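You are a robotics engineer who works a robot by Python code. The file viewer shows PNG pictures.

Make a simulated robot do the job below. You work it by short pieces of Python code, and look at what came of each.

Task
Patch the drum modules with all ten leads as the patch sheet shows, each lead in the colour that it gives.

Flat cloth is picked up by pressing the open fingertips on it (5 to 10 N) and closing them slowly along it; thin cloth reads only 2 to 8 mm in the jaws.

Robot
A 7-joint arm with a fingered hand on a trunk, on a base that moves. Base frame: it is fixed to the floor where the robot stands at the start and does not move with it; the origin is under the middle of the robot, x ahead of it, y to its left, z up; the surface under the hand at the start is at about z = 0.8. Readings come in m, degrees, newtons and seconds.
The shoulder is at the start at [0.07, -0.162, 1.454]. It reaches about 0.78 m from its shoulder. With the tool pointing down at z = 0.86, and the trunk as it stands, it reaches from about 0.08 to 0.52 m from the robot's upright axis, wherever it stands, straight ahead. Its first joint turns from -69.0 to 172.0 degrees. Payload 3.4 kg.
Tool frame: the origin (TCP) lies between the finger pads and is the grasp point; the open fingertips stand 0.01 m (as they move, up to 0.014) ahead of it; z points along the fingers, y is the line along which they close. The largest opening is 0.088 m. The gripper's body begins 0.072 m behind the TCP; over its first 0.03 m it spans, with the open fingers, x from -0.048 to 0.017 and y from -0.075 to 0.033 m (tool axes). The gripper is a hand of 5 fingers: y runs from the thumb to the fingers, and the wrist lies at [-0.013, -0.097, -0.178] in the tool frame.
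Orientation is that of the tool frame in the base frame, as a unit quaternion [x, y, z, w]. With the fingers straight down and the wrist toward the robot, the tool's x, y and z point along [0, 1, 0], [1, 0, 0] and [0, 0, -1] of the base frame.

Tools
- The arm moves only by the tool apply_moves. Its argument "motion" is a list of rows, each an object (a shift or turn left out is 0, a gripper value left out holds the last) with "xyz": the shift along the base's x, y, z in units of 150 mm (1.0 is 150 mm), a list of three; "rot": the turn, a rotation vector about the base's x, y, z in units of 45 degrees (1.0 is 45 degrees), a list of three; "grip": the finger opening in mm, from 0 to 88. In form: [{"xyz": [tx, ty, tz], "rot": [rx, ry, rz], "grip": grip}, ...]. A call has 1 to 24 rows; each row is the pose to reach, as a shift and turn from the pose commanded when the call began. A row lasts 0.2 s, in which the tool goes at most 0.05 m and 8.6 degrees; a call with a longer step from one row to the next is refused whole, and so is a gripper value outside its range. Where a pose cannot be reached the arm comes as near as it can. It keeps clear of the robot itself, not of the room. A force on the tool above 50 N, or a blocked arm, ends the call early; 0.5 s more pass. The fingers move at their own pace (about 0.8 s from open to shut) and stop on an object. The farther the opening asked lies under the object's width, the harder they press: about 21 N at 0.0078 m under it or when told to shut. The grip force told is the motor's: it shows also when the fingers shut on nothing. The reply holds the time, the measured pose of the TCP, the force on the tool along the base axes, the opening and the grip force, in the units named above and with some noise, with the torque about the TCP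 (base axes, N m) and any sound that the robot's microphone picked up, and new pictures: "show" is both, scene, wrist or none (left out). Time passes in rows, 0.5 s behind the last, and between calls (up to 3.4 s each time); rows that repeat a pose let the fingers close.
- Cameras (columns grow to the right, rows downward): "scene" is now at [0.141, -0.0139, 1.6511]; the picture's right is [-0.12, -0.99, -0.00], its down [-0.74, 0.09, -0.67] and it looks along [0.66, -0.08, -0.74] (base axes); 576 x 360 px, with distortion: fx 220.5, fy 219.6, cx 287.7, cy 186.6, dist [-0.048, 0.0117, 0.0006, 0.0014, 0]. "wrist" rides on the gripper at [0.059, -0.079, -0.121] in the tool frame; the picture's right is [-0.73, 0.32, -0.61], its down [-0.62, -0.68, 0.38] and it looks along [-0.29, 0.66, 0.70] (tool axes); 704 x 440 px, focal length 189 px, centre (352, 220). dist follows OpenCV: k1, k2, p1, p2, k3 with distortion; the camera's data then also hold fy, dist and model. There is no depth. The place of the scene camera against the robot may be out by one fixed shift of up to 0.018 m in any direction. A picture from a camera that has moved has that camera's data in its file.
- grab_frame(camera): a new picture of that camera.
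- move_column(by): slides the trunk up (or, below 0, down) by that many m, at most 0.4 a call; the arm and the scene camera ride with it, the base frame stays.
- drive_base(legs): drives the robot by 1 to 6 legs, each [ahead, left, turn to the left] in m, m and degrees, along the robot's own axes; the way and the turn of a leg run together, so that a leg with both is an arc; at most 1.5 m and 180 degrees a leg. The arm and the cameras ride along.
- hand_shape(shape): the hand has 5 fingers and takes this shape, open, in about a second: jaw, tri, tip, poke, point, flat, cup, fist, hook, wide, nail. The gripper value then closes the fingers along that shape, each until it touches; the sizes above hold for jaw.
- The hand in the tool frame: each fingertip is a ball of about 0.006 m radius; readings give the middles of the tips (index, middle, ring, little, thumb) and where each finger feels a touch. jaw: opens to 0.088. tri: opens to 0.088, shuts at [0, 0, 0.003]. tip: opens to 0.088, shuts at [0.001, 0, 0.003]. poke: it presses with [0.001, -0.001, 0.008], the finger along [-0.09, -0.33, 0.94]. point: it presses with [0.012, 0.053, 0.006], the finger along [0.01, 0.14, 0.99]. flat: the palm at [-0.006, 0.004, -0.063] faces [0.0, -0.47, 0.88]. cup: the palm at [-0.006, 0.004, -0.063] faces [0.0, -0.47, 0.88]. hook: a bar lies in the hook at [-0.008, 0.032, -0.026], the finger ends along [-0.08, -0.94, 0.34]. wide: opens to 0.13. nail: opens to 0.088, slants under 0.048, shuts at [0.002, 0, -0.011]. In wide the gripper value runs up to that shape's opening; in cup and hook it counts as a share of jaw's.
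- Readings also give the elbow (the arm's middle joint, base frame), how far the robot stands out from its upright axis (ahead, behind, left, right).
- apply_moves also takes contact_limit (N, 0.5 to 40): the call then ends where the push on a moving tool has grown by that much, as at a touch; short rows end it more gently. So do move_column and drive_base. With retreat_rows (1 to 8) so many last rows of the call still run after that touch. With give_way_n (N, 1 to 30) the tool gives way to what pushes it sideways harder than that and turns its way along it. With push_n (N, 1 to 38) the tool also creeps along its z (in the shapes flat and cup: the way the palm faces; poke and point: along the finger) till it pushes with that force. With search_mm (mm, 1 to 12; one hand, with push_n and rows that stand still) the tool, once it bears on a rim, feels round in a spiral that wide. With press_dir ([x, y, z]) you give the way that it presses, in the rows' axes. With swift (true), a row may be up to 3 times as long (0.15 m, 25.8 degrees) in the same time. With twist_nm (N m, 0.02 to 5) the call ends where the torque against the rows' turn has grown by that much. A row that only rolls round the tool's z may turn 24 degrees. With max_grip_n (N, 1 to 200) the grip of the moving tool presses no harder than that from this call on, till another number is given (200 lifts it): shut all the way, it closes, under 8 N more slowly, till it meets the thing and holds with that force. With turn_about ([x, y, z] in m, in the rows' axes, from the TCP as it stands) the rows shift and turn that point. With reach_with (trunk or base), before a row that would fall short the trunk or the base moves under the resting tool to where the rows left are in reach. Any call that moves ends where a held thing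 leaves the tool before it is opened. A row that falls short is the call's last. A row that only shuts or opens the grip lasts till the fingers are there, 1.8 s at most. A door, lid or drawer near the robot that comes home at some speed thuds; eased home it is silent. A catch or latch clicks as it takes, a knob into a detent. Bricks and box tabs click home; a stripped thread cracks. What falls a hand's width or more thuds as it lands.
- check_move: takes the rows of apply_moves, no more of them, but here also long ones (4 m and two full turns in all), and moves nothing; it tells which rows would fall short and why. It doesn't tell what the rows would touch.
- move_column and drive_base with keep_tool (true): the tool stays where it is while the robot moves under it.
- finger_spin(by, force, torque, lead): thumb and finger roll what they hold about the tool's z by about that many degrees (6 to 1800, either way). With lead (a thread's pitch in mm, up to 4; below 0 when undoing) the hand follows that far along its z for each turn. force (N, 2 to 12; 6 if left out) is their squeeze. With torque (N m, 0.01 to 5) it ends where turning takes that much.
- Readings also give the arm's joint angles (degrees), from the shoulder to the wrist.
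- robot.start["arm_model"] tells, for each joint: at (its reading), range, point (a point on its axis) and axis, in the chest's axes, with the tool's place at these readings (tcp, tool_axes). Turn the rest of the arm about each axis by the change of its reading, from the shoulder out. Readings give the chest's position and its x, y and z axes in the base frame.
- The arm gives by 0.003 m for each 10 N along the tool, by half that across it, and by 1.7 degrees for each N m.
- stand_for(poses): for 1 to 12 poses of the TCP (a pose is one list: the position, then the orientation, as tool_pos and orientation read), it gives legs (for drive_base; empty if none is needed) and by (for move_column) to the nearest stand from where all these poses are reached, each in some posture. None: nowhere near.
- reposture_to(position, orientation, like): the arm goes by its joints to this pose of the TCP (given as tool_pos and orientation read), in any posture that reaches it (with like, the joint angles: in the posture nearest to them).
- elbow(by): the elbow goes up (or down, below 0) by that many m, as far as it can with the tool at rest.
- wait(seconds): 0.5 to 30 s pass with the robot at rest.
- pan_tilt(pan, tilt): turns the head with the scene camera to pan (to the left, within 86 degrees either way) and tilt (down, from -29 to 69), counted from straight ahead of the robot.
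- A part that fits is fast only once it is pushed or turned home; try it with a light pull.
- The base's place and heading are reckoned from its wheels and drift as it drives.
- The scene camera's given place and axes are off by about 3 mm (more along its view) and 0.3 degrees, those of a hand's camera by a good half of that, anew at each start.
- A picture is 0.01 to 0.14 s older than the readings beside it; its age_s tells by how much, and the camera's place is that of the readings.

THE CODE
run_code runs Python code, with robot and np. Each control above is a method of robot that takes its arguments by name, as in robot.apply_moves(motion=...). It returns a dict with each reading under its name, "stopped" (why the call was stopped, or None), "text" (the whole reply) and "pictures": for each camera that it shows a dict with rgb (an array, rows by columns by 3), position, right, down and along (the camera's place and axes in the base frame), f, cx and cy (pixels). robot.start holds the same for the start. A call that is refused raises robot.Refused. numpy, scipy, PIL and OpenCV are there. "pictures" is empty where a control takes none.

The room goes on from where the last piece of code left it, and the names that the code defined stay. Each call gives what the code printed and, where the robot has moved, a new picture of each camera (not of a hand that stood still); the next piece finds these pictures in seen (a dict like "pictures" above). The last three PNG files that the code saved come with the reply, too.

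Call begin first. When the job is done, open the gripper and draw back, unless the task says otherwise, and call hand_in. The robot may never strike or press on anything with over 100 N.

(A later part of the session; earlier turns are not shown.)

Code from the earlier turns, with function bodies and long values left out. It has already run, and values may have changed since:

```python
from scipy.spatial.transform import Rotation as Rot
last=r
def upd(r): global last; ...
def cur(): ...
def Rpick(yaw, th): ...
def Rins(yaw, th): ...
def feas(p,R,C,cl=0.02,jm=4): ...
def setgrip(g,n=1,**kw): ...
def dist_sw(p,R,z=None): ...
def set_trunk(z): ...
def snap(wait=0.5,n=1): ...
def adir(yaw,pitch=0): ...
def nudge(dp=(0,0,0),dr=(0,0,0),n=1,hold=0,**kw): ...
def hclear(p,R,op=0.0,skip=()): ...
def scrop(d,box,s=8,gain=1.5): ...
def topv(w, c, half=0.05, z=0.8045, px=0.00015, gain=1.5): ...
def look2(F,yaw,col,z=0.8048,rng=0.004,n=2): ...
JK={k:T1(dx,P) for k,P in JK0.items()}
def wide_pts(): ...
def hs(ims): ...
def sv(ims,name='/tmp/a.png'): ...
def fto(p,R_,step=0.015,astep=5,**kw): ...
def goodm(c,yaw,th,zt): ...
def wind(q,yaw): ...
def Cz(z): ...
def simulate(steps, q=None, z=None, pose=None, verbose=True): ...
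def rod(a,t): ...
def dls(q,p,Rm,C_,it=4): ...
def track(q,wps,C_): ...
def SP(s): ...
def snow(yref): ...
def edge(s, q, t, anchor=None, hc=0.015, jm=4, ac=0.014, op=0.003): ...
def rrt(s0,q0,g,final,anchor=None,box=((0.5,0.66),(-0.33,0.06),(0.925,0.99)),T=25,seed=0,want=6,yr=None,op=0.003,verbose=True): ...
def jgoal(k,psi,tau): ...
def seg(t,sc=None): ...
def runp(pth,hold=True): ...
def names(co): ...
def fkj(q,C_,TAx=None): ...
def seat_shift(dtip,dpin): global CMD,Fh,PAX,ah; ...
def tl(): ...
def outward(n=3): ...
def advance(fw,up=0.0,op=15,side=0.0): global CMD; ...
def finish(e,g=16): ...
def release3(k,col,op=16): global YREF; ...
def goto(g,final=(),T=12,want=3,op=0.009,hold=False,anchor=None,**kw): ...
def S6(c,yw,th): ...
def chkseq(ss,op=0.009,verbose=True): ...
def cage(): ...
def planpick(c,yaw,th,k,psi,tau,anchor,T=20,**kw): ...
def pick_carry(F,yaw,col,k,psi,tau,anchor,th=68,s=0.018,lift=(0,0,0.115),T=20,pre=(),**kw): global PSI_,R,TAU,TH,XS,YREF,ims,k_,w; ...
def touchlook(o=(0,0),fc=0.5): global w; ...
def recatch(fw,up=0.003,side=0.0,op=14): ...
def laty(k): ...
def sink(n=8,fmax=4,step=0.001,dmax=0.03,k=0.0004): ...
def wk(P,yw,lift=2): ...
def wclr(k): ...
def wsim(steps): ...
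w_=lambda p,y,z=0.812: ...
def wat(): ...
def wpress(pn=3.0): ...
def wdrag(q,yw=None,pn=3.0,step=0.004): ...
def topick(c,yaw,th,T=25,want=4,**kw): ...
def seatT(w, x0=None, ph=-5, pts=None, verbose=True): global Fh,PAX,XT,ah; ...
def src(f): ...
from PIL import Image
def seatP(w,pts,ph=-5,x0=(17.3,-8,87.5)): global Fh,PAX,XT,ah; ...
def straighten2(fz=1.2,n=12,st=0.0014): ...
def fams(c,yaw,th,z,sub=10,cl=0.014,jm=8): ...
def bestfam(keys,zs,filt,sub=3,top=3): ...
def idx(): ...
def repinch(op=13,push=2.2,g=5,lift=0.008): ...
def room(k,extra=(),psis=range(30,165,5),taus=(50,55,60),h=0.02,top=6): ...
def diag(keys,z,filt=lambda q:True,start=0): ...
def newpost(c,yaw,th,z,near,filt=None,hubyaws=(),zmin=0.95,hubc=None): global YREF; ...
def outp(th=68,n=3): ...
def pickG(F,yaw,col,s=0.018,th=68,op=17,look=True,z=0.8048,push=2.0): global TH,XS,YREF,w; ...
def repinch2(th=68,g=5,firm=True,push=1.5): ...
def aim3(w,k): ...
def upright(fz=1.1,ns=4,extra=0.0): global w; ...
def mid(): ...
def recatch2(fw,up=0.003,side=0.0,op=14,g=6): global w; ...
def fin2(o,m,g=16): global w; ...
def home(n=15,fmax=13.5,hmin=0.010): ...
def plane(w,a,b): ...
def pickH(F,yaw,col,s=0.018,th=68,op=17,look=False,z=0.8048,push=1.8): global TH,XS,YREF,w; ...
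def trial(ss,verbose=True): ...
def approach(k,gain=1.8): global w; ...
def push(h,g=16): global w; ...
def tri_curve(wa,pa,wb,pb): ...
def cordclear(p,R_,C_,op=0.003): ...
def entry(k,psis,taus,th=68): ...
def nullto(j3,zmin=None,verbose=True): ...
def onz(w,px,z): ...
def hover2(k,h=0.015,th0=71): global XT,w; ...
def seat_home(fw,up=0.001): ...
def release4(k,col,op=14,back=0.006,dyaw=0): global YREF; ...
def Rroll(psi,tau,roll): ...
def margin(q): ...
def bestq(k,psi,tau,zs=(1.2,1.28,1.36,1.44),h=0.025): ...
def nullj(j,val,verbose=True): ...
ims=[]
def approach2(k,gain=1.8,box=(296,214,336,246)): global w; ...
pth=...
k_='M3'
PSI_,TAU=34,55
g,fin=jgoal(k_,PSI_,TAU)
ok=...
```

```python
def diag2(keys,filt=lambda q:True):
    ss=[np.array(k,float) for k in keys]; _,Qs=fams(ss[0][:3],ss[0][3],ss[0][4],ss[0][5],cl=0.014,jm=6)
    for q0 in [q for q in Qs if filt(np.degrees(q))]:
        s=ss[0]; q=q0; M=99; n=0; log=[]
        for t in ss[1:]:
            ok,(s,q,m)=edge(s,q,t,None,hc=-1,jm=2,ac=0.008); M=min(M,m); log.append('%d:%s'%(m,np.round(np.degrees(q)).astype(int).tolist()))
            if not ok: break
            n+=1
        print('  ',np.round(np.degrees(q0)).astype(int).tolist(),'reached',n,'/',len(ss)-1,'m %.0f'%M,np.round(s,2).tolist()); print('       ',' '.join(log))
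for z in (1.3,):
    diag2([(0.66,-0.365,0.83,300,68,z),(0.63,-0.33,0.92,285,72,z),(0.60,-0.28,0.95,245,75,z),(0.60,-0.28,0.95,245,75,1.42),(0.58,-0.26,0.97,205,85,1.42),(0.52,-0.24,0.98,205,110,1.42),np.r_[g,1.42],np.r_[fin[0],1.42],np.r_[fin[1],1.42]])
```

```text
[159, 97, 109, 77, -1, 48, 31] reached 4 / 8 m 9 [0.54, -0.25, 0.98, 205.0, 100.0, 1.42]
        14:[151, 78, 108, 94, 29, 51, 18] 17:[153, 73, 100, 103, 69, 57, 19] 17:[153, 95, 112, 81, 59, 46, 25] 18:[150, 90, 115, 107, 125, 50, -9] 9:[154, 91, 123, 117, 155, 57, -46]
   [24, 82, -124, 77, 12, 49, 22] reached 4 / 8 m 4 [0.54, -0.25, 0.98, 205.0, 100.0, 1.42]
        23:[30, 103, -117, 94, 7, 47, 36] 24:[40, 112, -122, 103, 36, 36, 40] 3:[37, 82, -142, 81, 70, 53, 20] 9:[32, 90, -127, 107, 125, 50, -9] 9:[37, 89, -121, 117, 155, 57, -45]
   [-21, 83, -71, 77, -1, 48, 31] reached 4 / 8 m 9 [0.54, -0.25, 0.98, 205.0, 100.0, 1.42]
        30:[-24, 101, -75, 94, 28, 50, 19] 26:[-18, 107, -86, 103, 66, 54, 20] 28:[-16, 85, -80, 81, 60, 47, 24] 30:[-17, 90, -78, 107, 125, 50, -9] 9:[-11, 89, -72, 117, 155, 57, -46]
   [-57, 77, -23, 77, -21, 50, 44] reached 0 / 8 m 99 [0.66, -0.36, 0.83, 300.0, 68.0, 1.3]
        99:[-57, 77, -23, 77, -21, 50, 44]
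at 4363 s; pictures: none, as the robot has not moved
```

```python
z=1.43
diag2([np.r_[fin[1],z],np.r_[fin[0],z],np.r_[JK[k_]+[0.005,0,0.10],220,132,z],(0.51,-0.24,0.98,230,115,z),(0.56,-0.26,0.97,235,95,z),(0.60,-0.28,0.95,245,78,z)])
for c_ in ((0.51,-0.24,0.98,230,115),(0.56,-0.26,0.97,235,95)):
    Q,E=feas(*SP(np.r_[c_,z]),Cz(z),cl=0.02,jm=6); Q=np.degrees(Q); Q=Q[(Q[:,0]<60)&(Q[:,5]>0)&(Q[:,4]>0)]; print(c_); print(np.round(Q[np.argsort(Q[:,2])][::3]).astype(int))
```

```text
[42, -13, 137, 75, -105, 41, -24] reached 2 / 5 m 5 [0.48, -0.23, 0.96, 223.33, 126.33, 1.43]
        5:[46, -17, 135, 87, -112, 40, -14] 5:[52, -15, 136, 106, -146, 56, 20] 8:[51, -12, 135, 111, -156, 67, 28]
   [-11, 32, -32, 75, 139, 74, -120] reached 3 / 5 m 3 [0.51, -0.24, 0.98, 230.0, 115.0, 1.43]
        3:[-16, 34, -27, 87, 140, 78, -127] 5:[-30, 44, -17, 106, 151, 69, -128] 6:[-59, 60, 1, 116, 157, 45, -110] 99:[-59, 60, 1, 116, 157, 45, -110]
   [42, -13, 137, 75, 75, -41, 156] reached 1 / 5 m 6 [0.46, -0.23, 0.9, 214.0, 145.0, 1.43]
        6:[47, -17, 137, 87, 68, -42, 166] 99:[47, -17, 137, 87, 68, -42, 166]
   [-11, 32, -32, 75, -41, -74, 60] reached 3 / 5 m 3 [0.51, -0.24, 0.98, 230.0, 115.0, 1.43]
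        2:[-16, 34, -27, 87, -40, -78, 53] 5:[-30, 44, -17, 106, -29, -69, 52] 6:[-59, 60, 1, 116, -23, -45, 69] 99:[-59, 60, 1, 116, -23, -45, 69]
(0.51, -0.24, 0.98, 230, 115)
[[  54   82 -138  116  150   64  -67]
 [ -37   82  -38  116  150   57  -81]
 [ -57   71   -9  116  152   51  -96]]
(0.56, -0.26, 0.97, 235, 95)
[[   9   89 -101  104  113   43  -30]]
at 4363 s; pictures: none, as the robot has not moved
```

```python
def fwd(s,q,keys,jm=2):
    M=99
    for t in keys:
        ok,(s,q,m)=edge(s,q,np.array(t,float),None,hc=-1,jm=jm,ac=0.008); M=min(M,m)
        if not ok: return False,M,q,s
    return True,M,q,s
def scanmid(mid_,keys,filt=lambda q:q[0]<60 and q[5]>0 and q[4]>0):
    s=np.array(mid_,float); Q,E=feas(*SP(s),Cz(s[5]),cl=0.02,jm=4); Q=sorted([q for q in Q if filt(np.degrees(q))],key=lambda q:q[2])
    for q in Q:
        ok,M,q2,s2=fwd(s,q,keys); print('  ',np.round(np.degrees(q)).astype(int).tolist(),ok,'m %.0f'%M,np.round(np.degrees(q2)).astype(int).tolist(),np.round(s2[2:5],2) if not ok else '')
z=1.44
keys=[np.r_[JK[k_]+[0.003,0,0.075],222,138,z],np.r_[JK[k_]+[0,0,0.05],214,145,z],np.r_[fin[1],z]]
for mid_ in ((0.49,-0.235,0.96,240,125,z),(0.48,-0.23,0.94,240,132,z)):
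    print(mid_); scanmid(mid_,keys)
```

```text
(0.49, -0.235, 0.96, 240, 125, 1.44)
   [47, 71, -136, 108, 149, 73, -73] False m 99 [47, 71, -136, 108, 149, 73, -73] [  0.96 240.   125.  ]
   [38, 74, -124, 108, 147, 70, -77] False m 3 [36, 68, -121, 105, 156, 78, -79] [  0.95 234.   129.33]
   [25, 75, -108, 108, 146, 68, -81] False m 6 [25, 69, -106, 105, 154, 75, -84] [  0.95 234.   129.33]
   [10, 76, -91, 108, 145, 66, -85] False m 8 [11, 70, -89, 105, 152, 73, -89] [  0.95 234.   129.33]
   [-4, 75, -73, 108, 144, 63, -89] False m 5 [-2, 63, -69, 101, 154, 76, -99] [  0.93 228.   133.67]
   [-17, 74, -57, 108, 144, 60, -93] False m 2 [-9, 53, -52, 95, 152, 79, -109] [  0.92 222.   138.  ]
   [-27, 71, -45, 108, 143, 58, -97] False m 3 [-13, 44, -40, 89, 147, 78, -117] [  0.91 218.   141.5 ]
   [-34, 68, -35, 108, 143, 55, -101] True m 3 [-10, 31, -32, 72, 137, 73, -119] 
   [-39, 65, -27, 108, 143, 53, -105] True m 5 [-12, 29, -28, 72, 134, 71, -121] 
   [-42, 62, -21, 108, 144, 50, -110] True m 7 [-13, 27, -25, 72, 132, 69, -122] 
   [-45, 58, -15, 108, 144, 48, -114] True m 8 [-13, 25, -22, 72, 130, 68, -124] 
   [-46, 55, -11, 108, 145, 45, -119] True m 10 [-14, 24, -19, 72, 129, 66, -125] 
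   [-47, 51, -7, 108, 146, 43, -124] True m 12 [-15, 22, -16, 72, 127, 64, -127] 
   [-47, 36, 7, 108, 155, 34, -149] True m 15 [-16, 12, 1, 72, 115, 54, -134] 
   [-46, 32, 10, 108, 159, 32, -156] False m 14 [-24, 11, 7, 89, 124, 50, -148] [  0.91 218.   141.5 ]
(0.48, -0.23, 0.94, 240, 132, 1.44)
   [33, 66, -120, 102, 151, 77, -81] False m 99 [33, 66, -120, 102, 151, 77, -81] [  0.94 240.   132.  ]
   [25, 68, -109, 102, 149, 75, -85] False m 99 [25, 68, -109, 102, 149, 75, -85] [  0.94 240.   132.  ]
   [15, 69, -96, 102, 147, 73, -89] False m 4 [15, 65, -94, 101, 153, 77, -90] [  0.93 234.   134.  ]
   [6, 69, -84, 102, 145, 70, -92] False m 6 [6, 65, -81, 101, 151, 75, -95] [  0.93 234.   134.  ]
   [-4, 68, -71, 102, 144, 68, -96] False m 4 [-3, 60, -66, 98, 152, 77, -101] [  0.93 228.   136.  ]
   [-13, 67, -60, 102, 143, 65, -100] False m 2 [-9, 53, -53, 95, 152, 79, -109] [  0.92 222.   138.  ]
   [-20, 64, -50, 102, 141, 63, -103] False m 5 [-14, 50, -44, 95, 149, 76, -113] [  0.92 222.   138.  ]
   [-25, 62, -42, 102, 140, 60, -107] False m 4 [-15, 42, -36, 89, 145, 77, -119] [  0.91 218.   141.5 ]
   [-30, 59, -34, 102, 140, 58, -111] True m 4 [-11, 29, -30, 72, 135, 71, -120] 
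   [-33, 56, -28, 102, 139, 55, -114] True m 6 [-12, 27, -26, 72, 133, 69, -122] 
   [-36, 53, -22, 102, 139, 52, -118] True m 8 [-13, 26, -22, 72, 131, 68, -124] 
   [-38, 49, -17, 102, 138, 49, -122] True m 10 [-14, 24, -19, 72, 129, 66, -125] 
   [-39, 46, -13, 102, 138, 47, -127] True m 12 [-15, 22, -16, 72, 126, 64, -127] 
   [-40, 42, -9, 102, 139, 44, -131] True m 14 [-15, 20, -13, 72, 124, 63, -128] 
   [-41, 39, -5, 102, 139, 41, -136] True m 17 [-16, 18, -9, 72, 122, 61, -129] 
   [-41, 35, -1, 102, 141, 38, -141] True m 20 [-16, 16, -5, 72, 120, 58, -131] 
   [-41, 32, 2, 102, 142, 36, -146] True m 23 [-16, 13, -1, 72, 116, 55, -133] 
   [-41, 28, 6, 102, 144, 33, -152] True m 20 [-16, 9, 5, 72, 112, 51, -135] 
   [-40, 25, 9, 102, 147, 31, -158] False m 15 [-28, 12, 9, 95, 132, 46, -154] [  0.92 222.   138.  ]
   [-39, 21, 12, 102, 150, 29, -166] False m 10 [-27, 10, 12, 95, 132, 43, -157] [  0.92 222.   138.  ]
at 4363 s; pictures: none, as the robot has not moved
```

```python
F2,y2,rms,w=look2(np.array([0.6105,0.008,0.8048]),271.5,'b')
for yb in (-0.05,-0.09,-0.13):
    s,Q=fams([0.66,yb,0.807],88,68,1.07); print(yb,[np.round(np.degrees(q)).astype(int).tolist() for q in Q if np.degrees(q)[5]<0])
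upd(robot.hand_shape(shape='wide')); setgrip(130); WC,T=wide_pts(); print(WC,np.round(T,3))
B0=F2[:2]-adir(y2)[:2]*0.012
print(wsim([w_(B0,181.5,0.86),w_(B0,181.5),w_((0.66,-0.03),195),w_((0.675,-0.10),182),1.27,w_((0.672,-0.22),178),1.37,w_((0.655,-0.34),172),w_((0.66,-0.395),200),w_((0.662,-0.395),210)]))
```

```text
plug [0.6106 0.0097 0.8048] yaw 272.0 rms 0.19 | edge [ 0. -0.] 0.3
-0.05 [[35, 106, -77, 94, 60, -70, 162], [49, 21, 86, 94, -62, -68, 48]]
-0.09 [[-52, 137, -53, 105, 66, -16, -150], [53, 16, 91, 105, -60, -65, 39], [124, 41, 126, 105, 61, -12, -142]]
-0.13 [[-50, 138, -55, 115, 46, -21, -130], [52, 12, 94, 115, -56, -67, 32], [126, 40, 125, 115, 38, -18, -120]]
[-0.0025  0.0705 -0.0118] [[ 0.005  0.07  -0.012]
 [-0.01   0.071 -0.011]
 [-0.023  0.072 -0.014]
 [-0.038  0.065 -0.031]
 [-0.    -0.071 -0.014]]
  m 25 arm 64 hand 16 d 0.431 [22, 114, -79, 94, 56, -14, 83]
  m 35 arm 57 hand 6 d 0.444 [33, 107, -89, 90, 44, -15, 90]
  m 31 arm 17 hand 33 d 0.445 [51, 116, -112, 90, 26, 2, 89]
  m 19 arm -22 hand 54 d 0.375 [66, 128, -120, 110, 23, -19, 91]
  m -50 arm -1000 hand 54 d 0.448 [95, 125, -147, 96, 11, -20, 93]
  m -50 arm -1000 hand 65 d 0.380 [95, 125, -147, 96, 11, -20, 93]
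  m -50 arm -1000 hand 65 d 0.460 [95, 125, -147, 96, 11, -20, 93]
  m -50 arm -1000 hand 56 d 0.422 [95, 125, -147, 96, 11, -20, 93]
  m -50 arm -1000 hand 20 d 0.460 [95, 125, -147, 96, 11, -20, 93]
  m -50 arm -1000 hand -7 d 0.474 [95, 125, -147, 96, 11, -20, 93]
False
at 4365 s; pictures: scene, wrist
```

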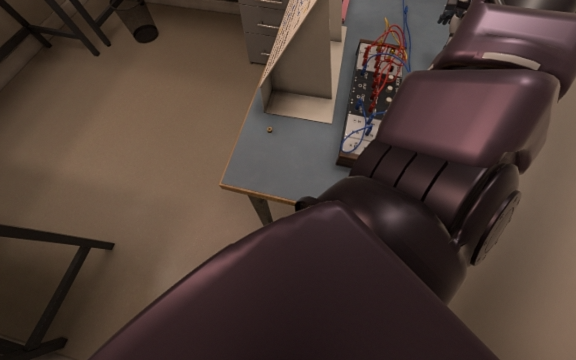

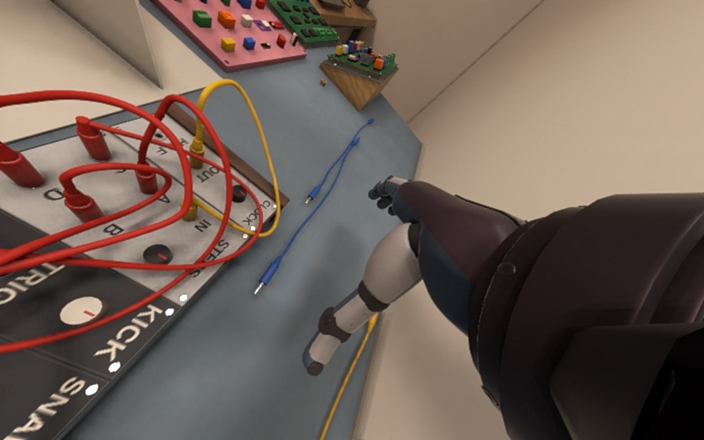

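```python
for z0 in (1.22,1.27):
    print(z0,wsim([z0,w_(B0,181.5,0.86),w_(B0,181.5),w_((0.66,-0.03),190),w_((0.675,-0.10),182),1.33,w_((0.672,-0.22),180),1.42,w_((0.665,-0.33),178),w_((0.665,-0.385),185)]))
```

```text
m 20 arm 93 hand 79 d 0.520 [-46, 109, -42, 61, 61, 15, 100]
  m 30 arm 66 hand 16 d 0.459 [37, 101, -96, 85, 29, -14, 105]
  m 36 arm 69 hand 6 d 0.481 [47, 93, -111, 78, 9, -12, 127]
  m 2 arm 28 hand 47 d 0.473 [81, 106, -145, 81, -43, -7, 161]
  m 5 arm 20 hand 54 d 0.418 [64, 109, -140, 98, -31, -24, 156]
  m -50 arm -1000 hand 54 d 0.489 [69, 106, -147, 95, -33, -26, 160]
  m -50 arm -1000 hand 63 d 0.430 [69, 106, -147, 95, -33, -26, 160]
  m -50 arm -1000 hand 63 d 0.505 [69, 106, -147, 95, -33, -26, 160]
  m -50 arm -1000 hand 64 d 0.479 [69, 106, -147, 95, -33, -26, 160]
  m -50 arm -1000 hand 55 d 0.486 [69, 106, -147, 95, -33, -26, 160]
1.22 False
  m -50 arm -1000 hand 79 d 0.535 [-56, 105, -29, 57, 57, 13, 102]
  m 7 arm 88 hand 16 d 0.482 [12, 93, -79, 77, 1, -12, 137]
  m 26 arm 91 hand 6 d 0.508 [11, 84, -79, 67, -9, -11, 146]
  m -50 arm -1000 hand 47 d 0.500 [-1, 85, -70, 69, -30, -12, 166]
  m -50 arm -1000 hand 54 d 0.448 [-1, 85, -70, 69, -30, -12, 166]
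  m -50 arm -1000 hand 54 d 0.489 [-1, 85, -70, 69, -30, -12, 166]
  m -50 arm -1000 hand 63 d 0.430 [-1, 85, -70, 69, -30, -12, 166]
  m -50 arm -1000 hand 63 d 0.505 [-1, 85, -70, 69, -30, -12, 166]
  m -50 arm -1000 hand 64 d 0.479 [-1, 85, -70, 69, -30, -12, 166]
  m -50 arm -1000 hand 55 d 0.486 [-1, 85, -70, 69, -30, -12, 166]
1.27 False
at 4365 s; pictures: none, as the robot has not moved
```

```python
WTH=80
def Rwide(yaw=180,lift=3):
    R_=Rpick(yaw,WTH); return Rot.from_rotvec(adir(yaw)*np.radians(lift)*np.sign(-(Rot.from_rotvec(adir(yaw)*0.1)*R_).apply([0,1,0])[2]))*R_
for WTH in (80,76):
  for z0 in (1.2,):
    print(WTH,z0,wsim([w_((0.63,0.06),182,0.93),z0,w_(B0,181.5,0.86),w_(B0,181.5),w_((0.65,-0.03),190),w_((0.665,-0.09),184),1.30,w_((0.665,-0.20),182),1.42,w_((0.665,-0.33),182),w_((0.665,-0.385),188)]))
```

```text
m 22 arm 73 hand 70 d 0.476 [-21, 125, -71, 79, 68, 29, 101]
  m 22 arm 73 hand 70 d 0.486 [-20, 114, -66, 76, 70, 22, 93]
  m 35 arm 77 hand 17 d 0.464 [-2, 105, -72, 84, 106, 12, 45]
  m 45 arm 90 hand 14 d 0.484 [-4, 96, -70, 77, 109, 12, 39]
  m 49 arm 31 hand 28 d 0.478 [-9, 98, -83, 79, 94, 31, 52]
  m 41 arm 31 hand 30 d 0.431 [-10, 101, -89, 94, 115, 40, 34]
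  m 41 arm 32 hand 30 d 0.490 [-9, 83, -87, 74, 114, 37, 34]
  m 24 arm 33 hand 35 d 0.432 [-15, 82, -91, 94, 127, 57, 18]
  m 24 arm 38 hand 35 d 0.527 [-12, 58, -90, 58, 122, 46, 28]
  m 17 arm 38 hand 35 d 0.500 [-21, 52, -90, 70, 128, 64, 15]
  m 12 arm 21 hand 19 d 0.507 [-25, 46, -91, 67, 122, 69, 12]
80 1.2 True
  m 24 arm 61 hand 59 d 0.481 [-20, 123, -73, 78, 68, 34, 103]
  m 24 arm 61 hand 59 d 0.491 [-20, 113, -67, 74, 69, 27, 96]
  m 36 arm 66 hand 17 d 0.470 [-5, 104, -72, 82, 93, 17, 61]
  m 45 arm 83 hand 15 d 0.490 [-5, 96, -71, 74, 93, 16, 58]
  m 45 arm 20 hand 17 d 0.486 [-12, 97, -82, 76, 89, 36, 60]
  m 37 arm 20 hand 18 d 0.439 [-13, 100, -88, 92, 109, 44, 43]
  m 37 arm 21 hand 18 d 0.498 [-11, 81, -86, 71, 107, 39, 43]
  m 23 arm 22 hand 24 d 0.440 [-18, 81, -89, 91, 122, 58, 25]
  m 23 arm 26 hand 24 d 0.535 [-14, 56, -89, 54, 115, 47, 36]
  m 17 arm 26 hand 24 d 0.508 [-23, 50, -88, 67, 122, 64, 21]
  m 13 arm 10 hand 8 d 0.515 [-27, 45, -89, 64, 117, 68, 18]
76 1.2 True
at 4365 s; pictures: none, as the robot has not moved
```

```python
WTH=80
B1=B0+[0.0014,0]
ok=wsim([w_((0.63,0.05),182,0.92),1.26,w_(B1,181.5,0.86),w_(B1,181.5),w_((0.65,-0.03),190),w_((0.665,-0.09),184),w_((0.665,-0.20),182),1.42,w_((0.665,-0.33),182),w_((0.665,-0.385),188)]); print(ok)
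if ok:
    fto(*w_((0.63,0.05),182,0.92)); set_trunk(1.26); fto(*w_(B1,181.5,0.87)); r=fto(*w_(B1,181.5,0.83),step=0.008,contact_limit=2.5); print(r['stopped'],last['joint angles'],wat())
    w=snap(n=2); im=topv(w,B0,half=0.04,px=0.00015); sv([im,scrop(w,(300,140,460,260),s=4)])
```

```text
m 23 arm 73 hand 70 d 0.468 [-18, 124, -72, 82, 69, 27, 97]
  m 23 arm 73 hand 70 d 0.497 [-14, 102, -64, 72, 72, 15, 81]
  m 47 arm 78 hand 18 d 0.490 [-5, 94, -69, 74, 107, 12, 40]
  m 56 arm 89 hand 16 d 0.514 [-4, 84, -67, 64, 98, 11, 45]
  m 52 arm 31 hand 28 d 0.508 [-14, 87, -74, 67, 90, 29, 53]
  m 42 arm 31 hand 30 d 0.465 [-19, 90, -78, 83, 115, 39, 33]
  m 22 arm 33 hand 35 d 0.403 [-25, 89, -84, 102, 127, 59, 18]
  m 22 arm 38 hand 35 d 0.527 [-17, 58, -81, 58, 118, 44, 26]
  m 20 arm 38 hand 35 d 0.500 [-25, 51, -82, 70, 124, 61, 13]
  m 15 arm 21 hand 19 d 0.507 [-29, 46, -83, 67, 119, 66, 11]
True
None [-6.4, 89.2, -66.2, 69.6, 106.4, 11.6, 38.4] [0.6117 0.0217 0.8306]
at 4373 s; pictures: scene, wrist, a.png
```

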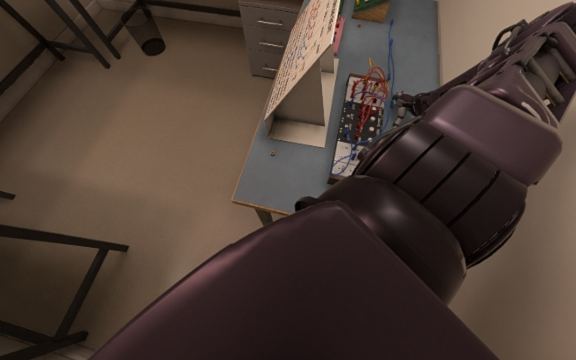

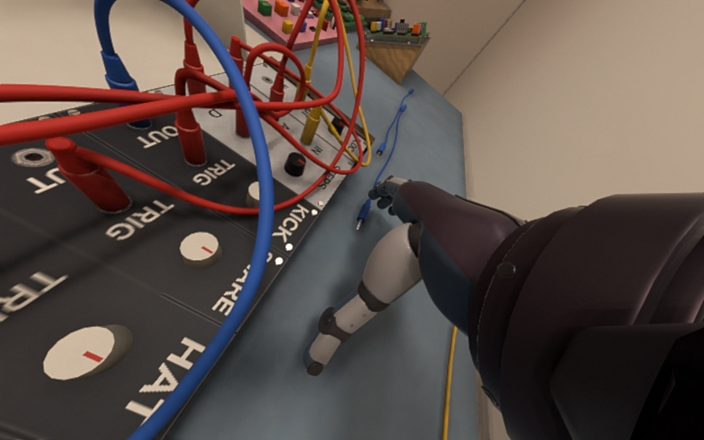

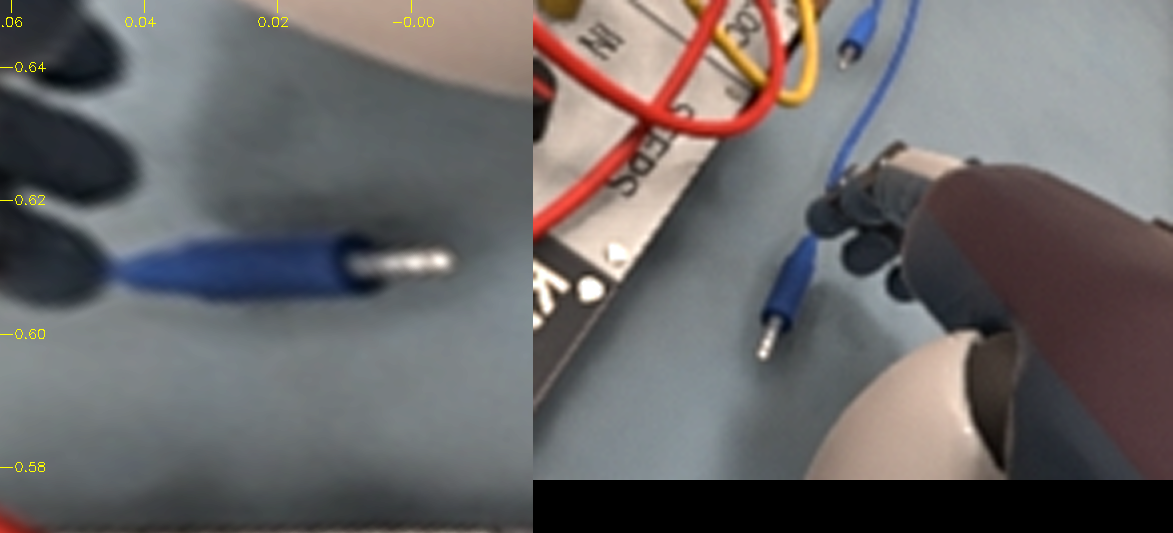

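```python
wpress(); ok=wdrag((0.645,0.0),190); w=snap(n=1); i0=scrop(w,(300,140,460,260),s=4)
if ok: ok=wdrag((0.664,-0.08),185); w=snap(n=1); i1=scrop(w,(300,140,460,260),s=4); sv([i0,i1])
```

```text
touch [0.6122 0.0223 0.8099] [-0.6 -0.4  3.1]
  drag [0.6452 0.     0.8066] [-0.5  0.6  0.2] [-11.3, 84.3, -70.8, 59.3, 77.4, 24.1, 63.4] 0.037
  drag [ 0.6624 -0.081   0.8067] [0.3 1.9 2.7] [-21.0, 89.8, -75.1, 81.3, 113.6, 38.0, 33.3] 0.031
at 4385 s; pictures: scene, wrist, a.png
```

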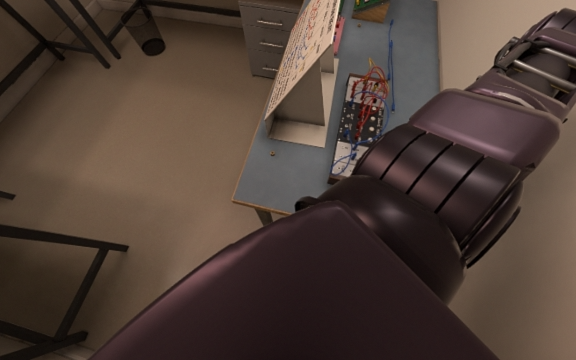

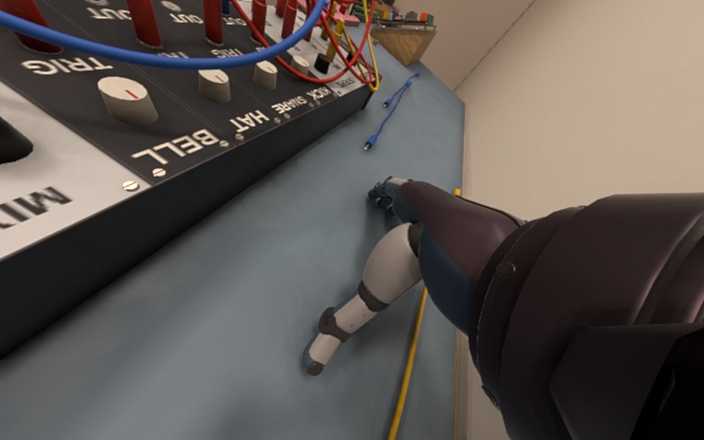

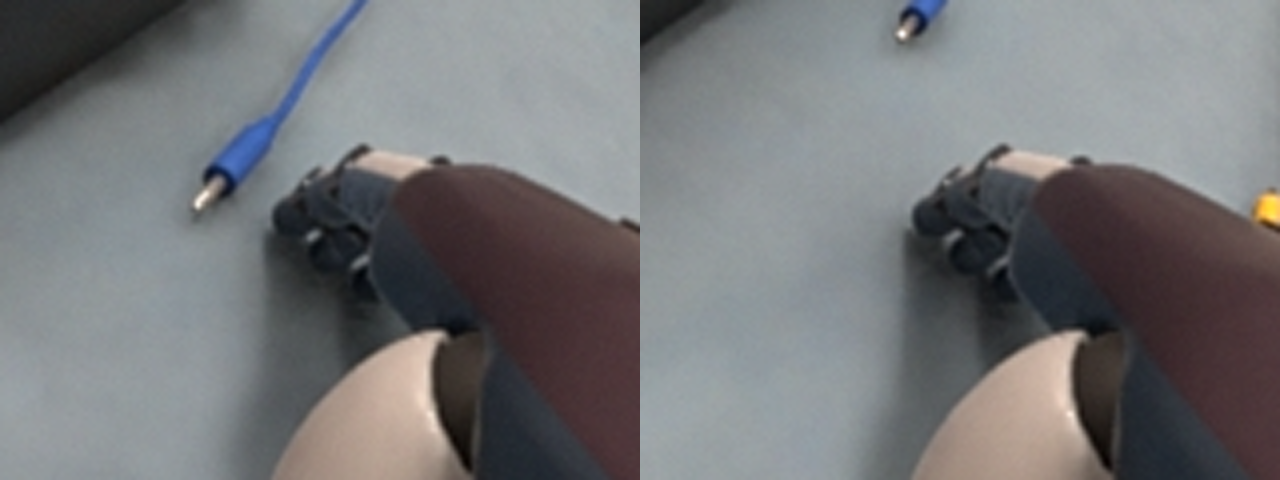

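```python
nudge([0,0,0.025],n=3); fto(*w_((0.64,-0.01),185,0.84)); w=snap(n=2); sv([topv(w,(0.62,0.04),half=0.06,px=0.0002),scrop(w,(300,120,460,240),s=4)]); F2,y2,rms,w=look2(np.array([0.617,0.008,0.8048]),272,'b',rng=0.008)
```

```text
plug [0.6164 0.0007 0.8048] yaw 271.5 rms 0.21 | edge [ 0.  -0.6] 0.3
at 4390 s; pictures: scene, wrist, a.png
```

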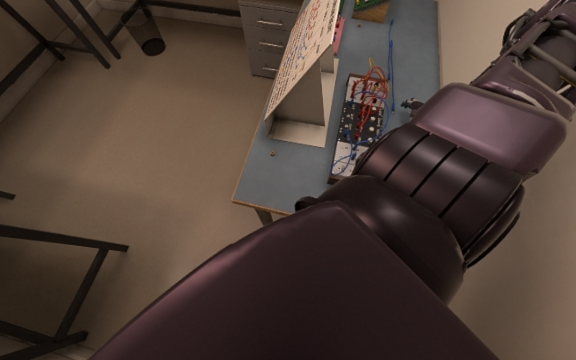

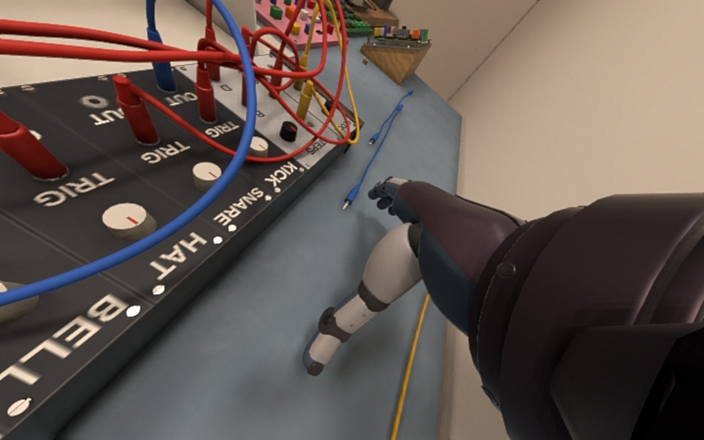

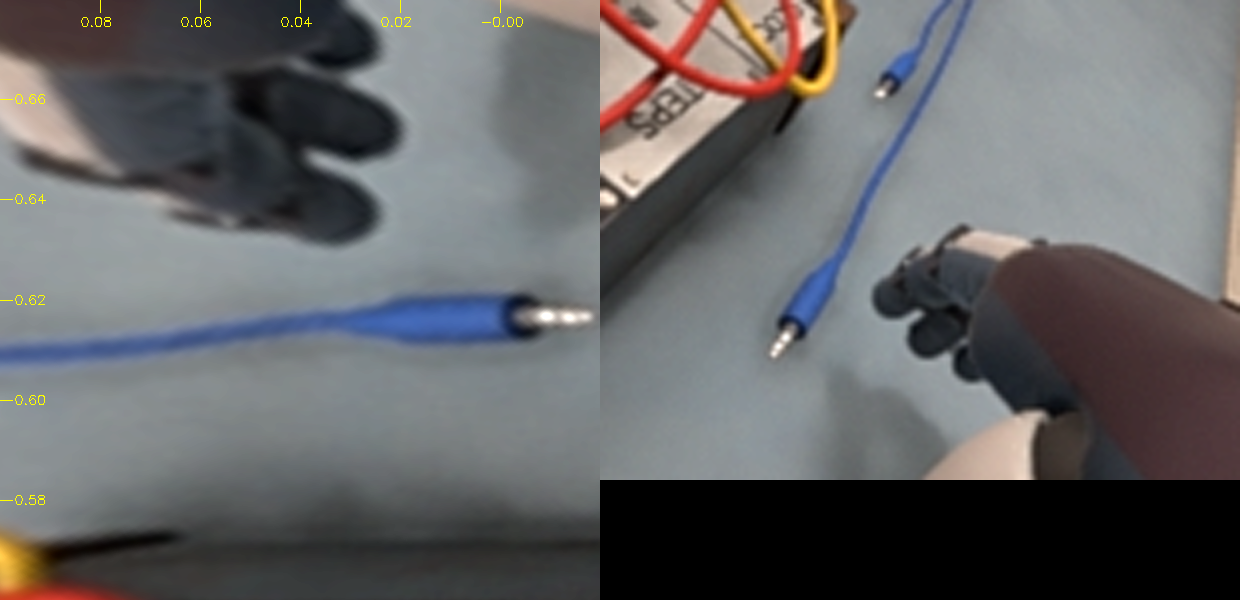

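```python
B0=F2[:2]-adir(y2)[:2]*0.013; B1=B0+[0.001,0]
def wlegs(legs,pn=2.5):
    for L,hd in legs:
        a=wat(); h0=np.degrees(np.arctan2(*cur()[1].apply([0,1,0])[[1,0]]))+180; hm=(h0+hd)/2
        if not wdrag(a[:2]+adir(hm)[:2]*L,hd-90,pn=pn): return False
        w=snap(n=1); ims.append(scrop(w,(335,160,425,250),s=3))
        if wat()[2]<0.8078: print('  lost?'); return False
    return True
fto(*w_(B1,181.5,0.835)); fto(*w_(B1,181.5,0.825),step=0.008,contact_limit=2.5); wpress(2.5); ims=[]
ok=wlegs([(0.025,278),(0.025,283),(0.05,283)]); sv(ims)
```

```text
touch [0.6166 0.0145 0.811 ] [-0.8  0.6  0.9]
  drag [ 0.6185 -0.0105  0.8113] [0.5 0.5 3.3] [-15.2, 87.3, -64.9, 69.9, 97.3, 21.3, 43.7] 0.067
  drag [ 0.623  -0.037   0.8116] [-0.9  0.9  2.9] [-18.4, 88.5, -67.6, 72.3, 94.0, 28.1, 44.4] 0.049
  drag [ 0.6345 -0.0852  0.8112] [-0.9  0.4  2.6] [-22.9, 90.9, -71.8, 82.5, 106.6, 37.7, 32.9] 0.038
at 4405 s; pictures: scene, wrist, a.png
```

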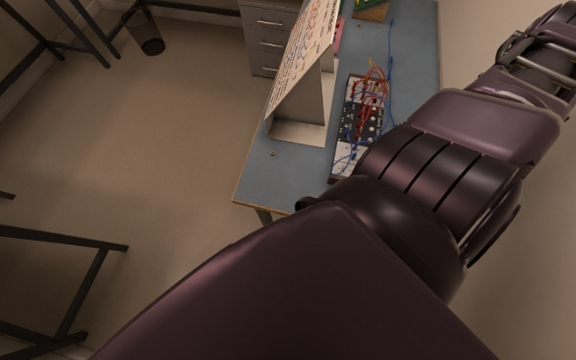

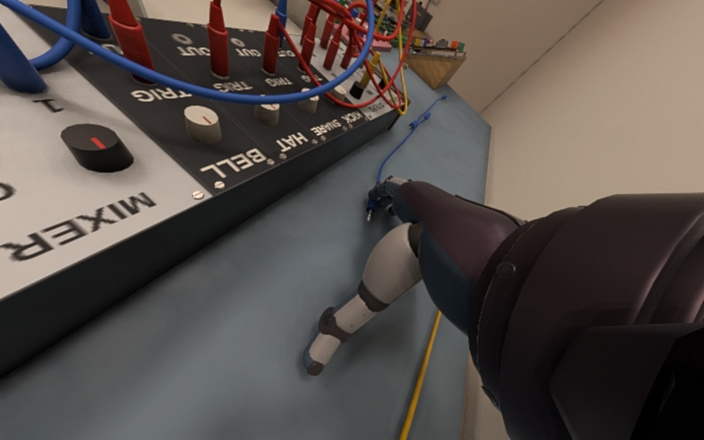

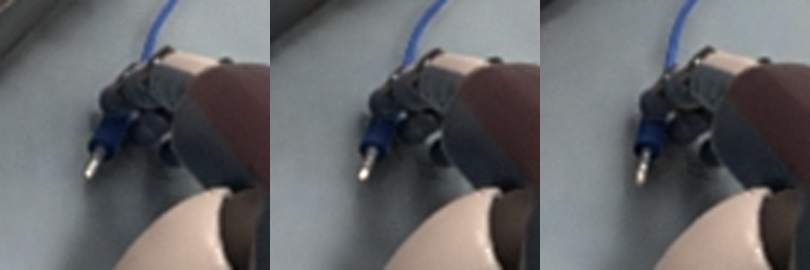

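```python
w=snap(n=3); sv([topv(w,wat()[:2],half=0.04,px=0.00015),topv(w,(0.62,0.15),half=0.16,px=0.0006)]); print(wsim([w_((0.655,-0.17),193),w_((0.664,-0.22),186)]))
```

```text
m 28 arm 18 hand 15 d 0.432 [-29, 90, -78, 94, 114, 53, 23]
  m 19 arm 21 hand 25 d 0.400 [-31, 88, -80, 103, 123, 62, 17]
True
at 4406 s; pictures: scene, wrist, a.png
```

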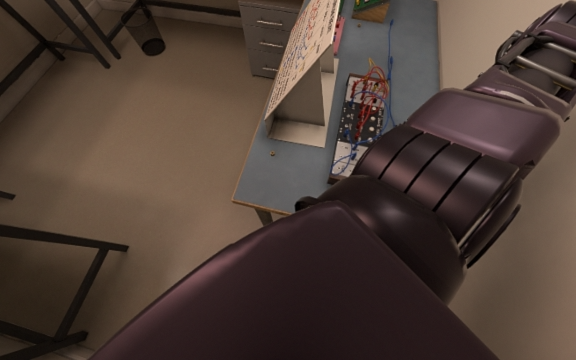

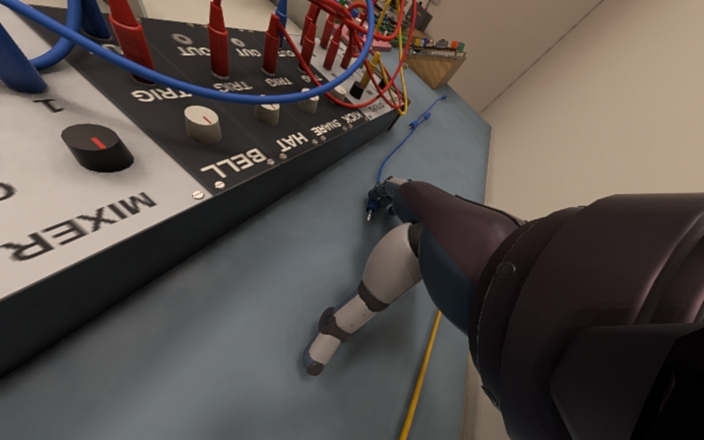

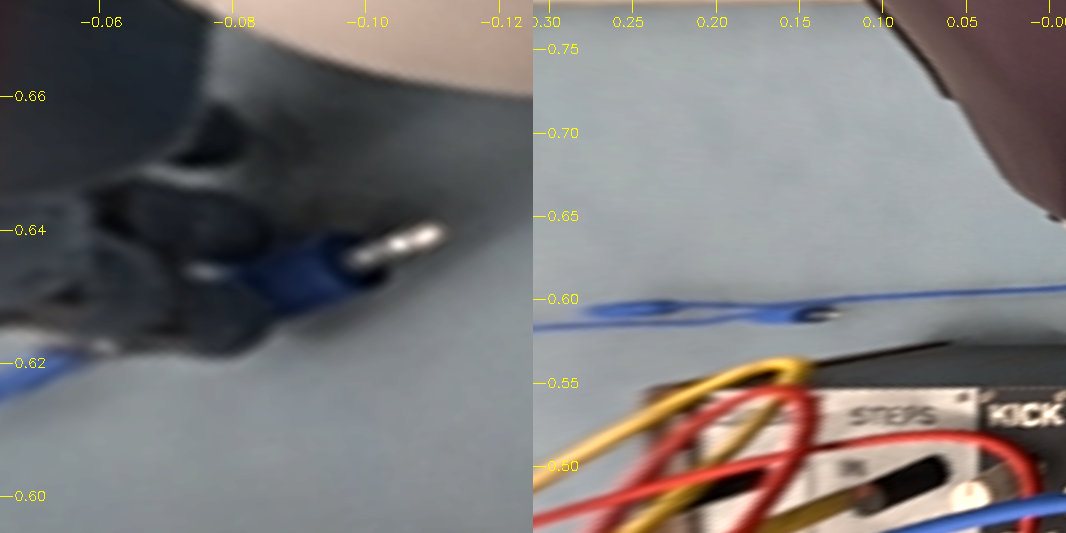

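```python
ims=[]; ok=wlegs([(0.06,283),(0.035,280),(0.03,277)]); 
nudge([0,0,0.02],n=3); a0=wat(); set_trunk(1.42); w=snap(n=3); ims.append(scrop(w,(335,160,425,250),s=3))
F2,y2,rms,w=look2(np.r_[a0[:2]+adir(282)[:2]*0.013,0.8048],283,'b',rng=0.006); sv([hs(ims)]); Image.fromarray(hs([IML,topv(w,(0.62,0.0),half=0.2,px=0.0008)])).save('/tmp/b.png')
```

```text
drag [ 0.6474 -0.1446  0.8111] [0.7 0.5 3. ] [-27.3, 90.8, -76.3, 91.5, 112.9, 49.1, 24.8] 0.024
  drag [ 0.6543 -0.1781  0.8116] [-0.5  0.5  2. ] [-29.2, 89.9, -78.2, 97.5, 118.4, 55.7, 20.0] 0.026
  drag [ 0.6589 -0.2071  0.8121] [-0.6  0.9  2.8] [-30.6, 88.4, -79.4, 102.2, 122.1, 61.1, 16.7] 0.029
  plug [ 0.6558 -0.209   0.8048] yaw 280.4 rms 0.19 | edge [ 0.8 -1. ] 5.0
at 4421 s; pictures: scene, wrist, a.png, b.png
```

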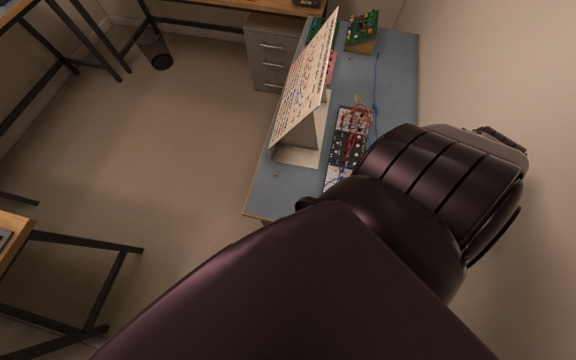

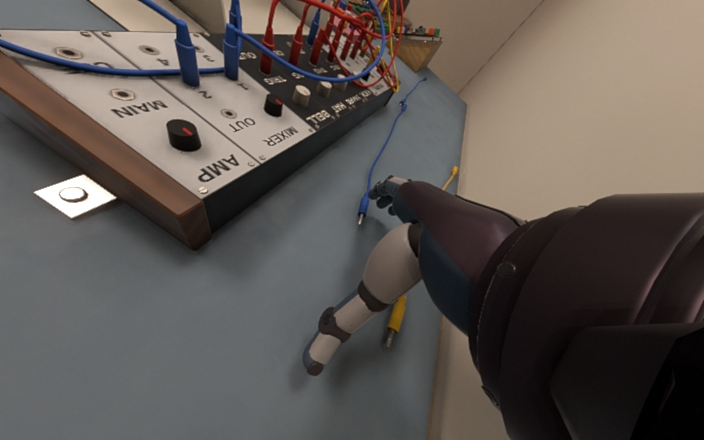

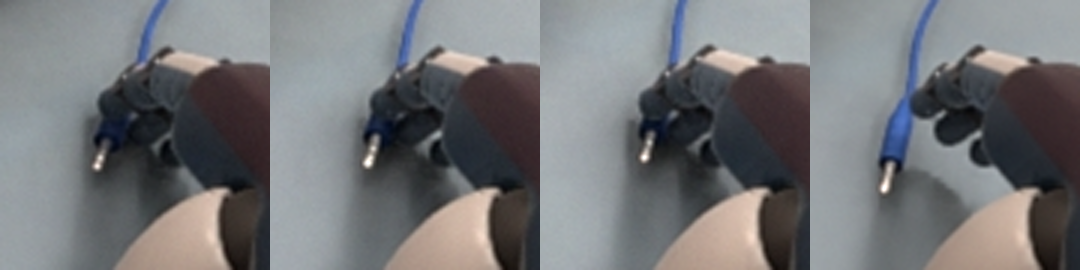

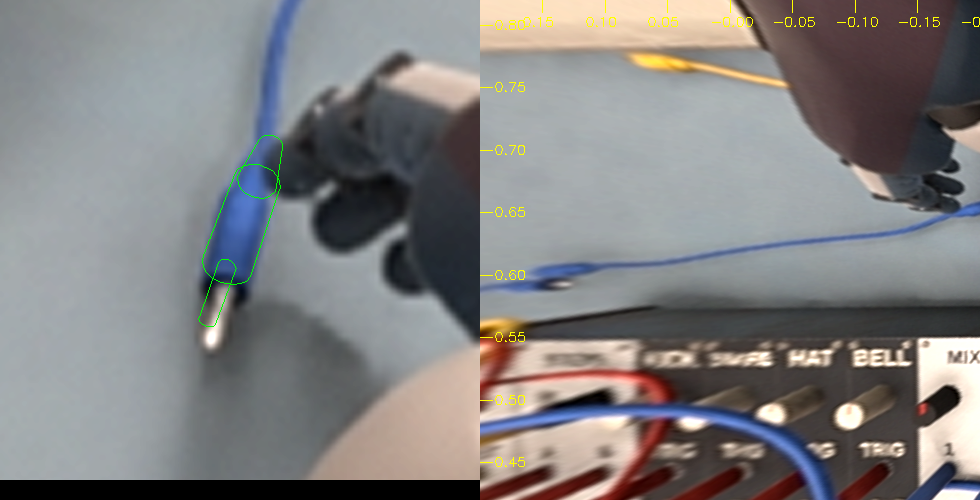

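```python
sv([topv(w,(0.655,-0.2),half=0.03,px=0.0001)])
P1=onz(w,(361.6,212.5),0.8048); P2=onz(w,(366.3,194.5),0.8048); hd=np.degrees(np.arctan2(*(P1-P2)[[1,0]]))%360; print(P1,P2,hd)
B1=P1[:2]-adir(hd)[:2]*0.016+[0.001,0]
print(wsim([w_(B1,193,0.825),w_(B1,193),w_((0.668,-0.27),188),w_((0.675,-0.33),184),w_((0.678,-0.385),183)]))
```

```text
[ 0.6569 -0.2117  0.8048] [ 0.6495 -0.1832  0.8048] 284.4345595473368
  m 37 arm 19 hand 17 d 0.529 [-19, 60, -79, 57, 105, 44, 28]
  m 38 arm 19 hand 17 d 0.540 [-18, 57, -80, 51, 102, 43, 32]
  m 30 arm 18 hand 16 d 0.518 [-25, 55, -77, 62, 114, 51, 19]
  m 22 arm 19 hand 20 d 0.506 [-30, 51, -76, 67, 118, 59, 14]
  m 17 arm 22 hand 19 d 0.505 [-33, 46, -76, 68, 118, 64, 11]
True
at 4421 s; pictures: a.png
```

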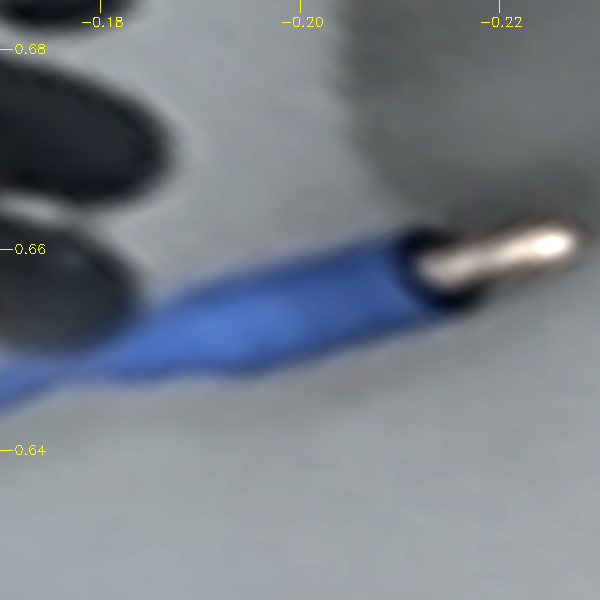

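```python
B1=np.array([0.6545,-0.197])
fto(*w_(B1,192,0.826),step=0.008); wpress(3.0); ims=[]
ok=wlegs([(0.04,281),(0.05,278),(0.05,275),(0.05,274)],pn=3.0); sv(ims)
nudge([0,0,0.025],n=3); w=snap(n=3); Image.fromarray(hs([topv(w,wat()[:2],half=0.04,px=0.00015),topv(w,(0.63,-0.03),half=0.2,px=0.00075)])).save('/tmp/b.png')
```

```text
touch [ 0.6534 -0.1979  0.8117] [-0.2 -0.1  2.2]
  drag [ 0.6625 -0.237   0.8112] [-0.4  0.8  2.1] [-22.8, 55.6, -77.1, 57.4, 107.8, 47.6, 24.0] 0.014
  drag [ 0.6698 -0.2863  0.8114] [-0.2  0.7  3.7] [-27.7, 53.5, -75.1, 63.6, 113.5, 53.3, 16.9] 0.016
  drag [ 0.6752 -0.3367  0.8092] [ 0.  -0.4 -1. ] [-31.4, 49.7, -73.9, 66.8, 116.3, 58.1, 13.1] 0.019
  drag [ 0.6794 -0.3854  0.8067] [-0.3  1.7  2.8] [-34.5, 44.5, -73.3, 66.4, 116.3, 63.0, 10.7] 0.019
  lost?
at 4442 s; pictures: scene, wrist, a.png, b.png
```

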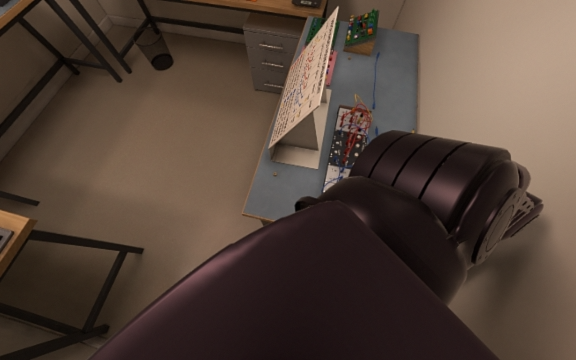

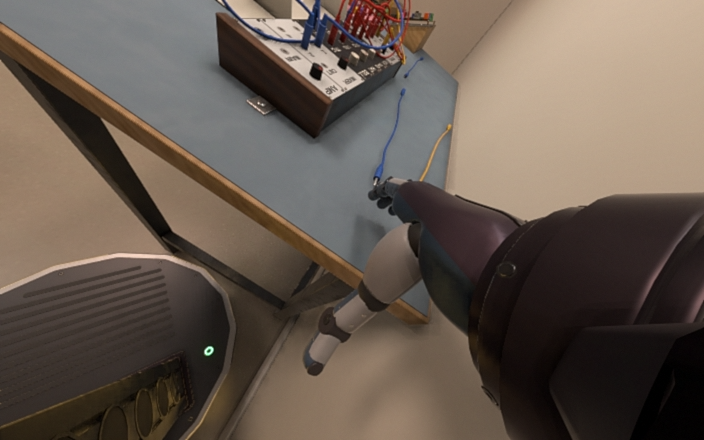

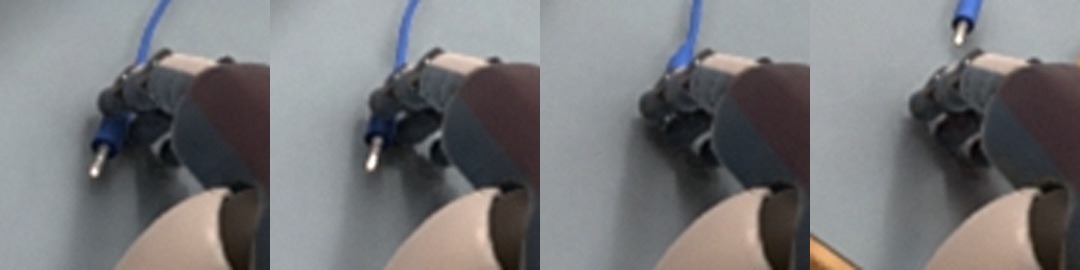

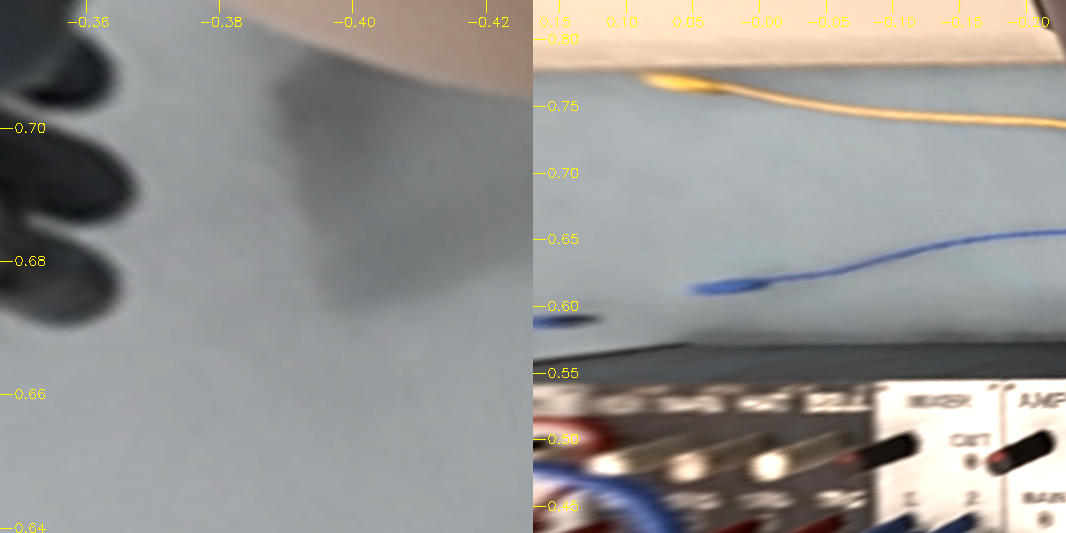

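```python
fto(*w_((0.674,-0.30),185,0.835)); w=snap(n=3); sv([topv(w,(0.672,-0.315),half=0.03,px=0.0001)])
```

```text
at 4444 s; pictures: scene, wrist, a.png
```

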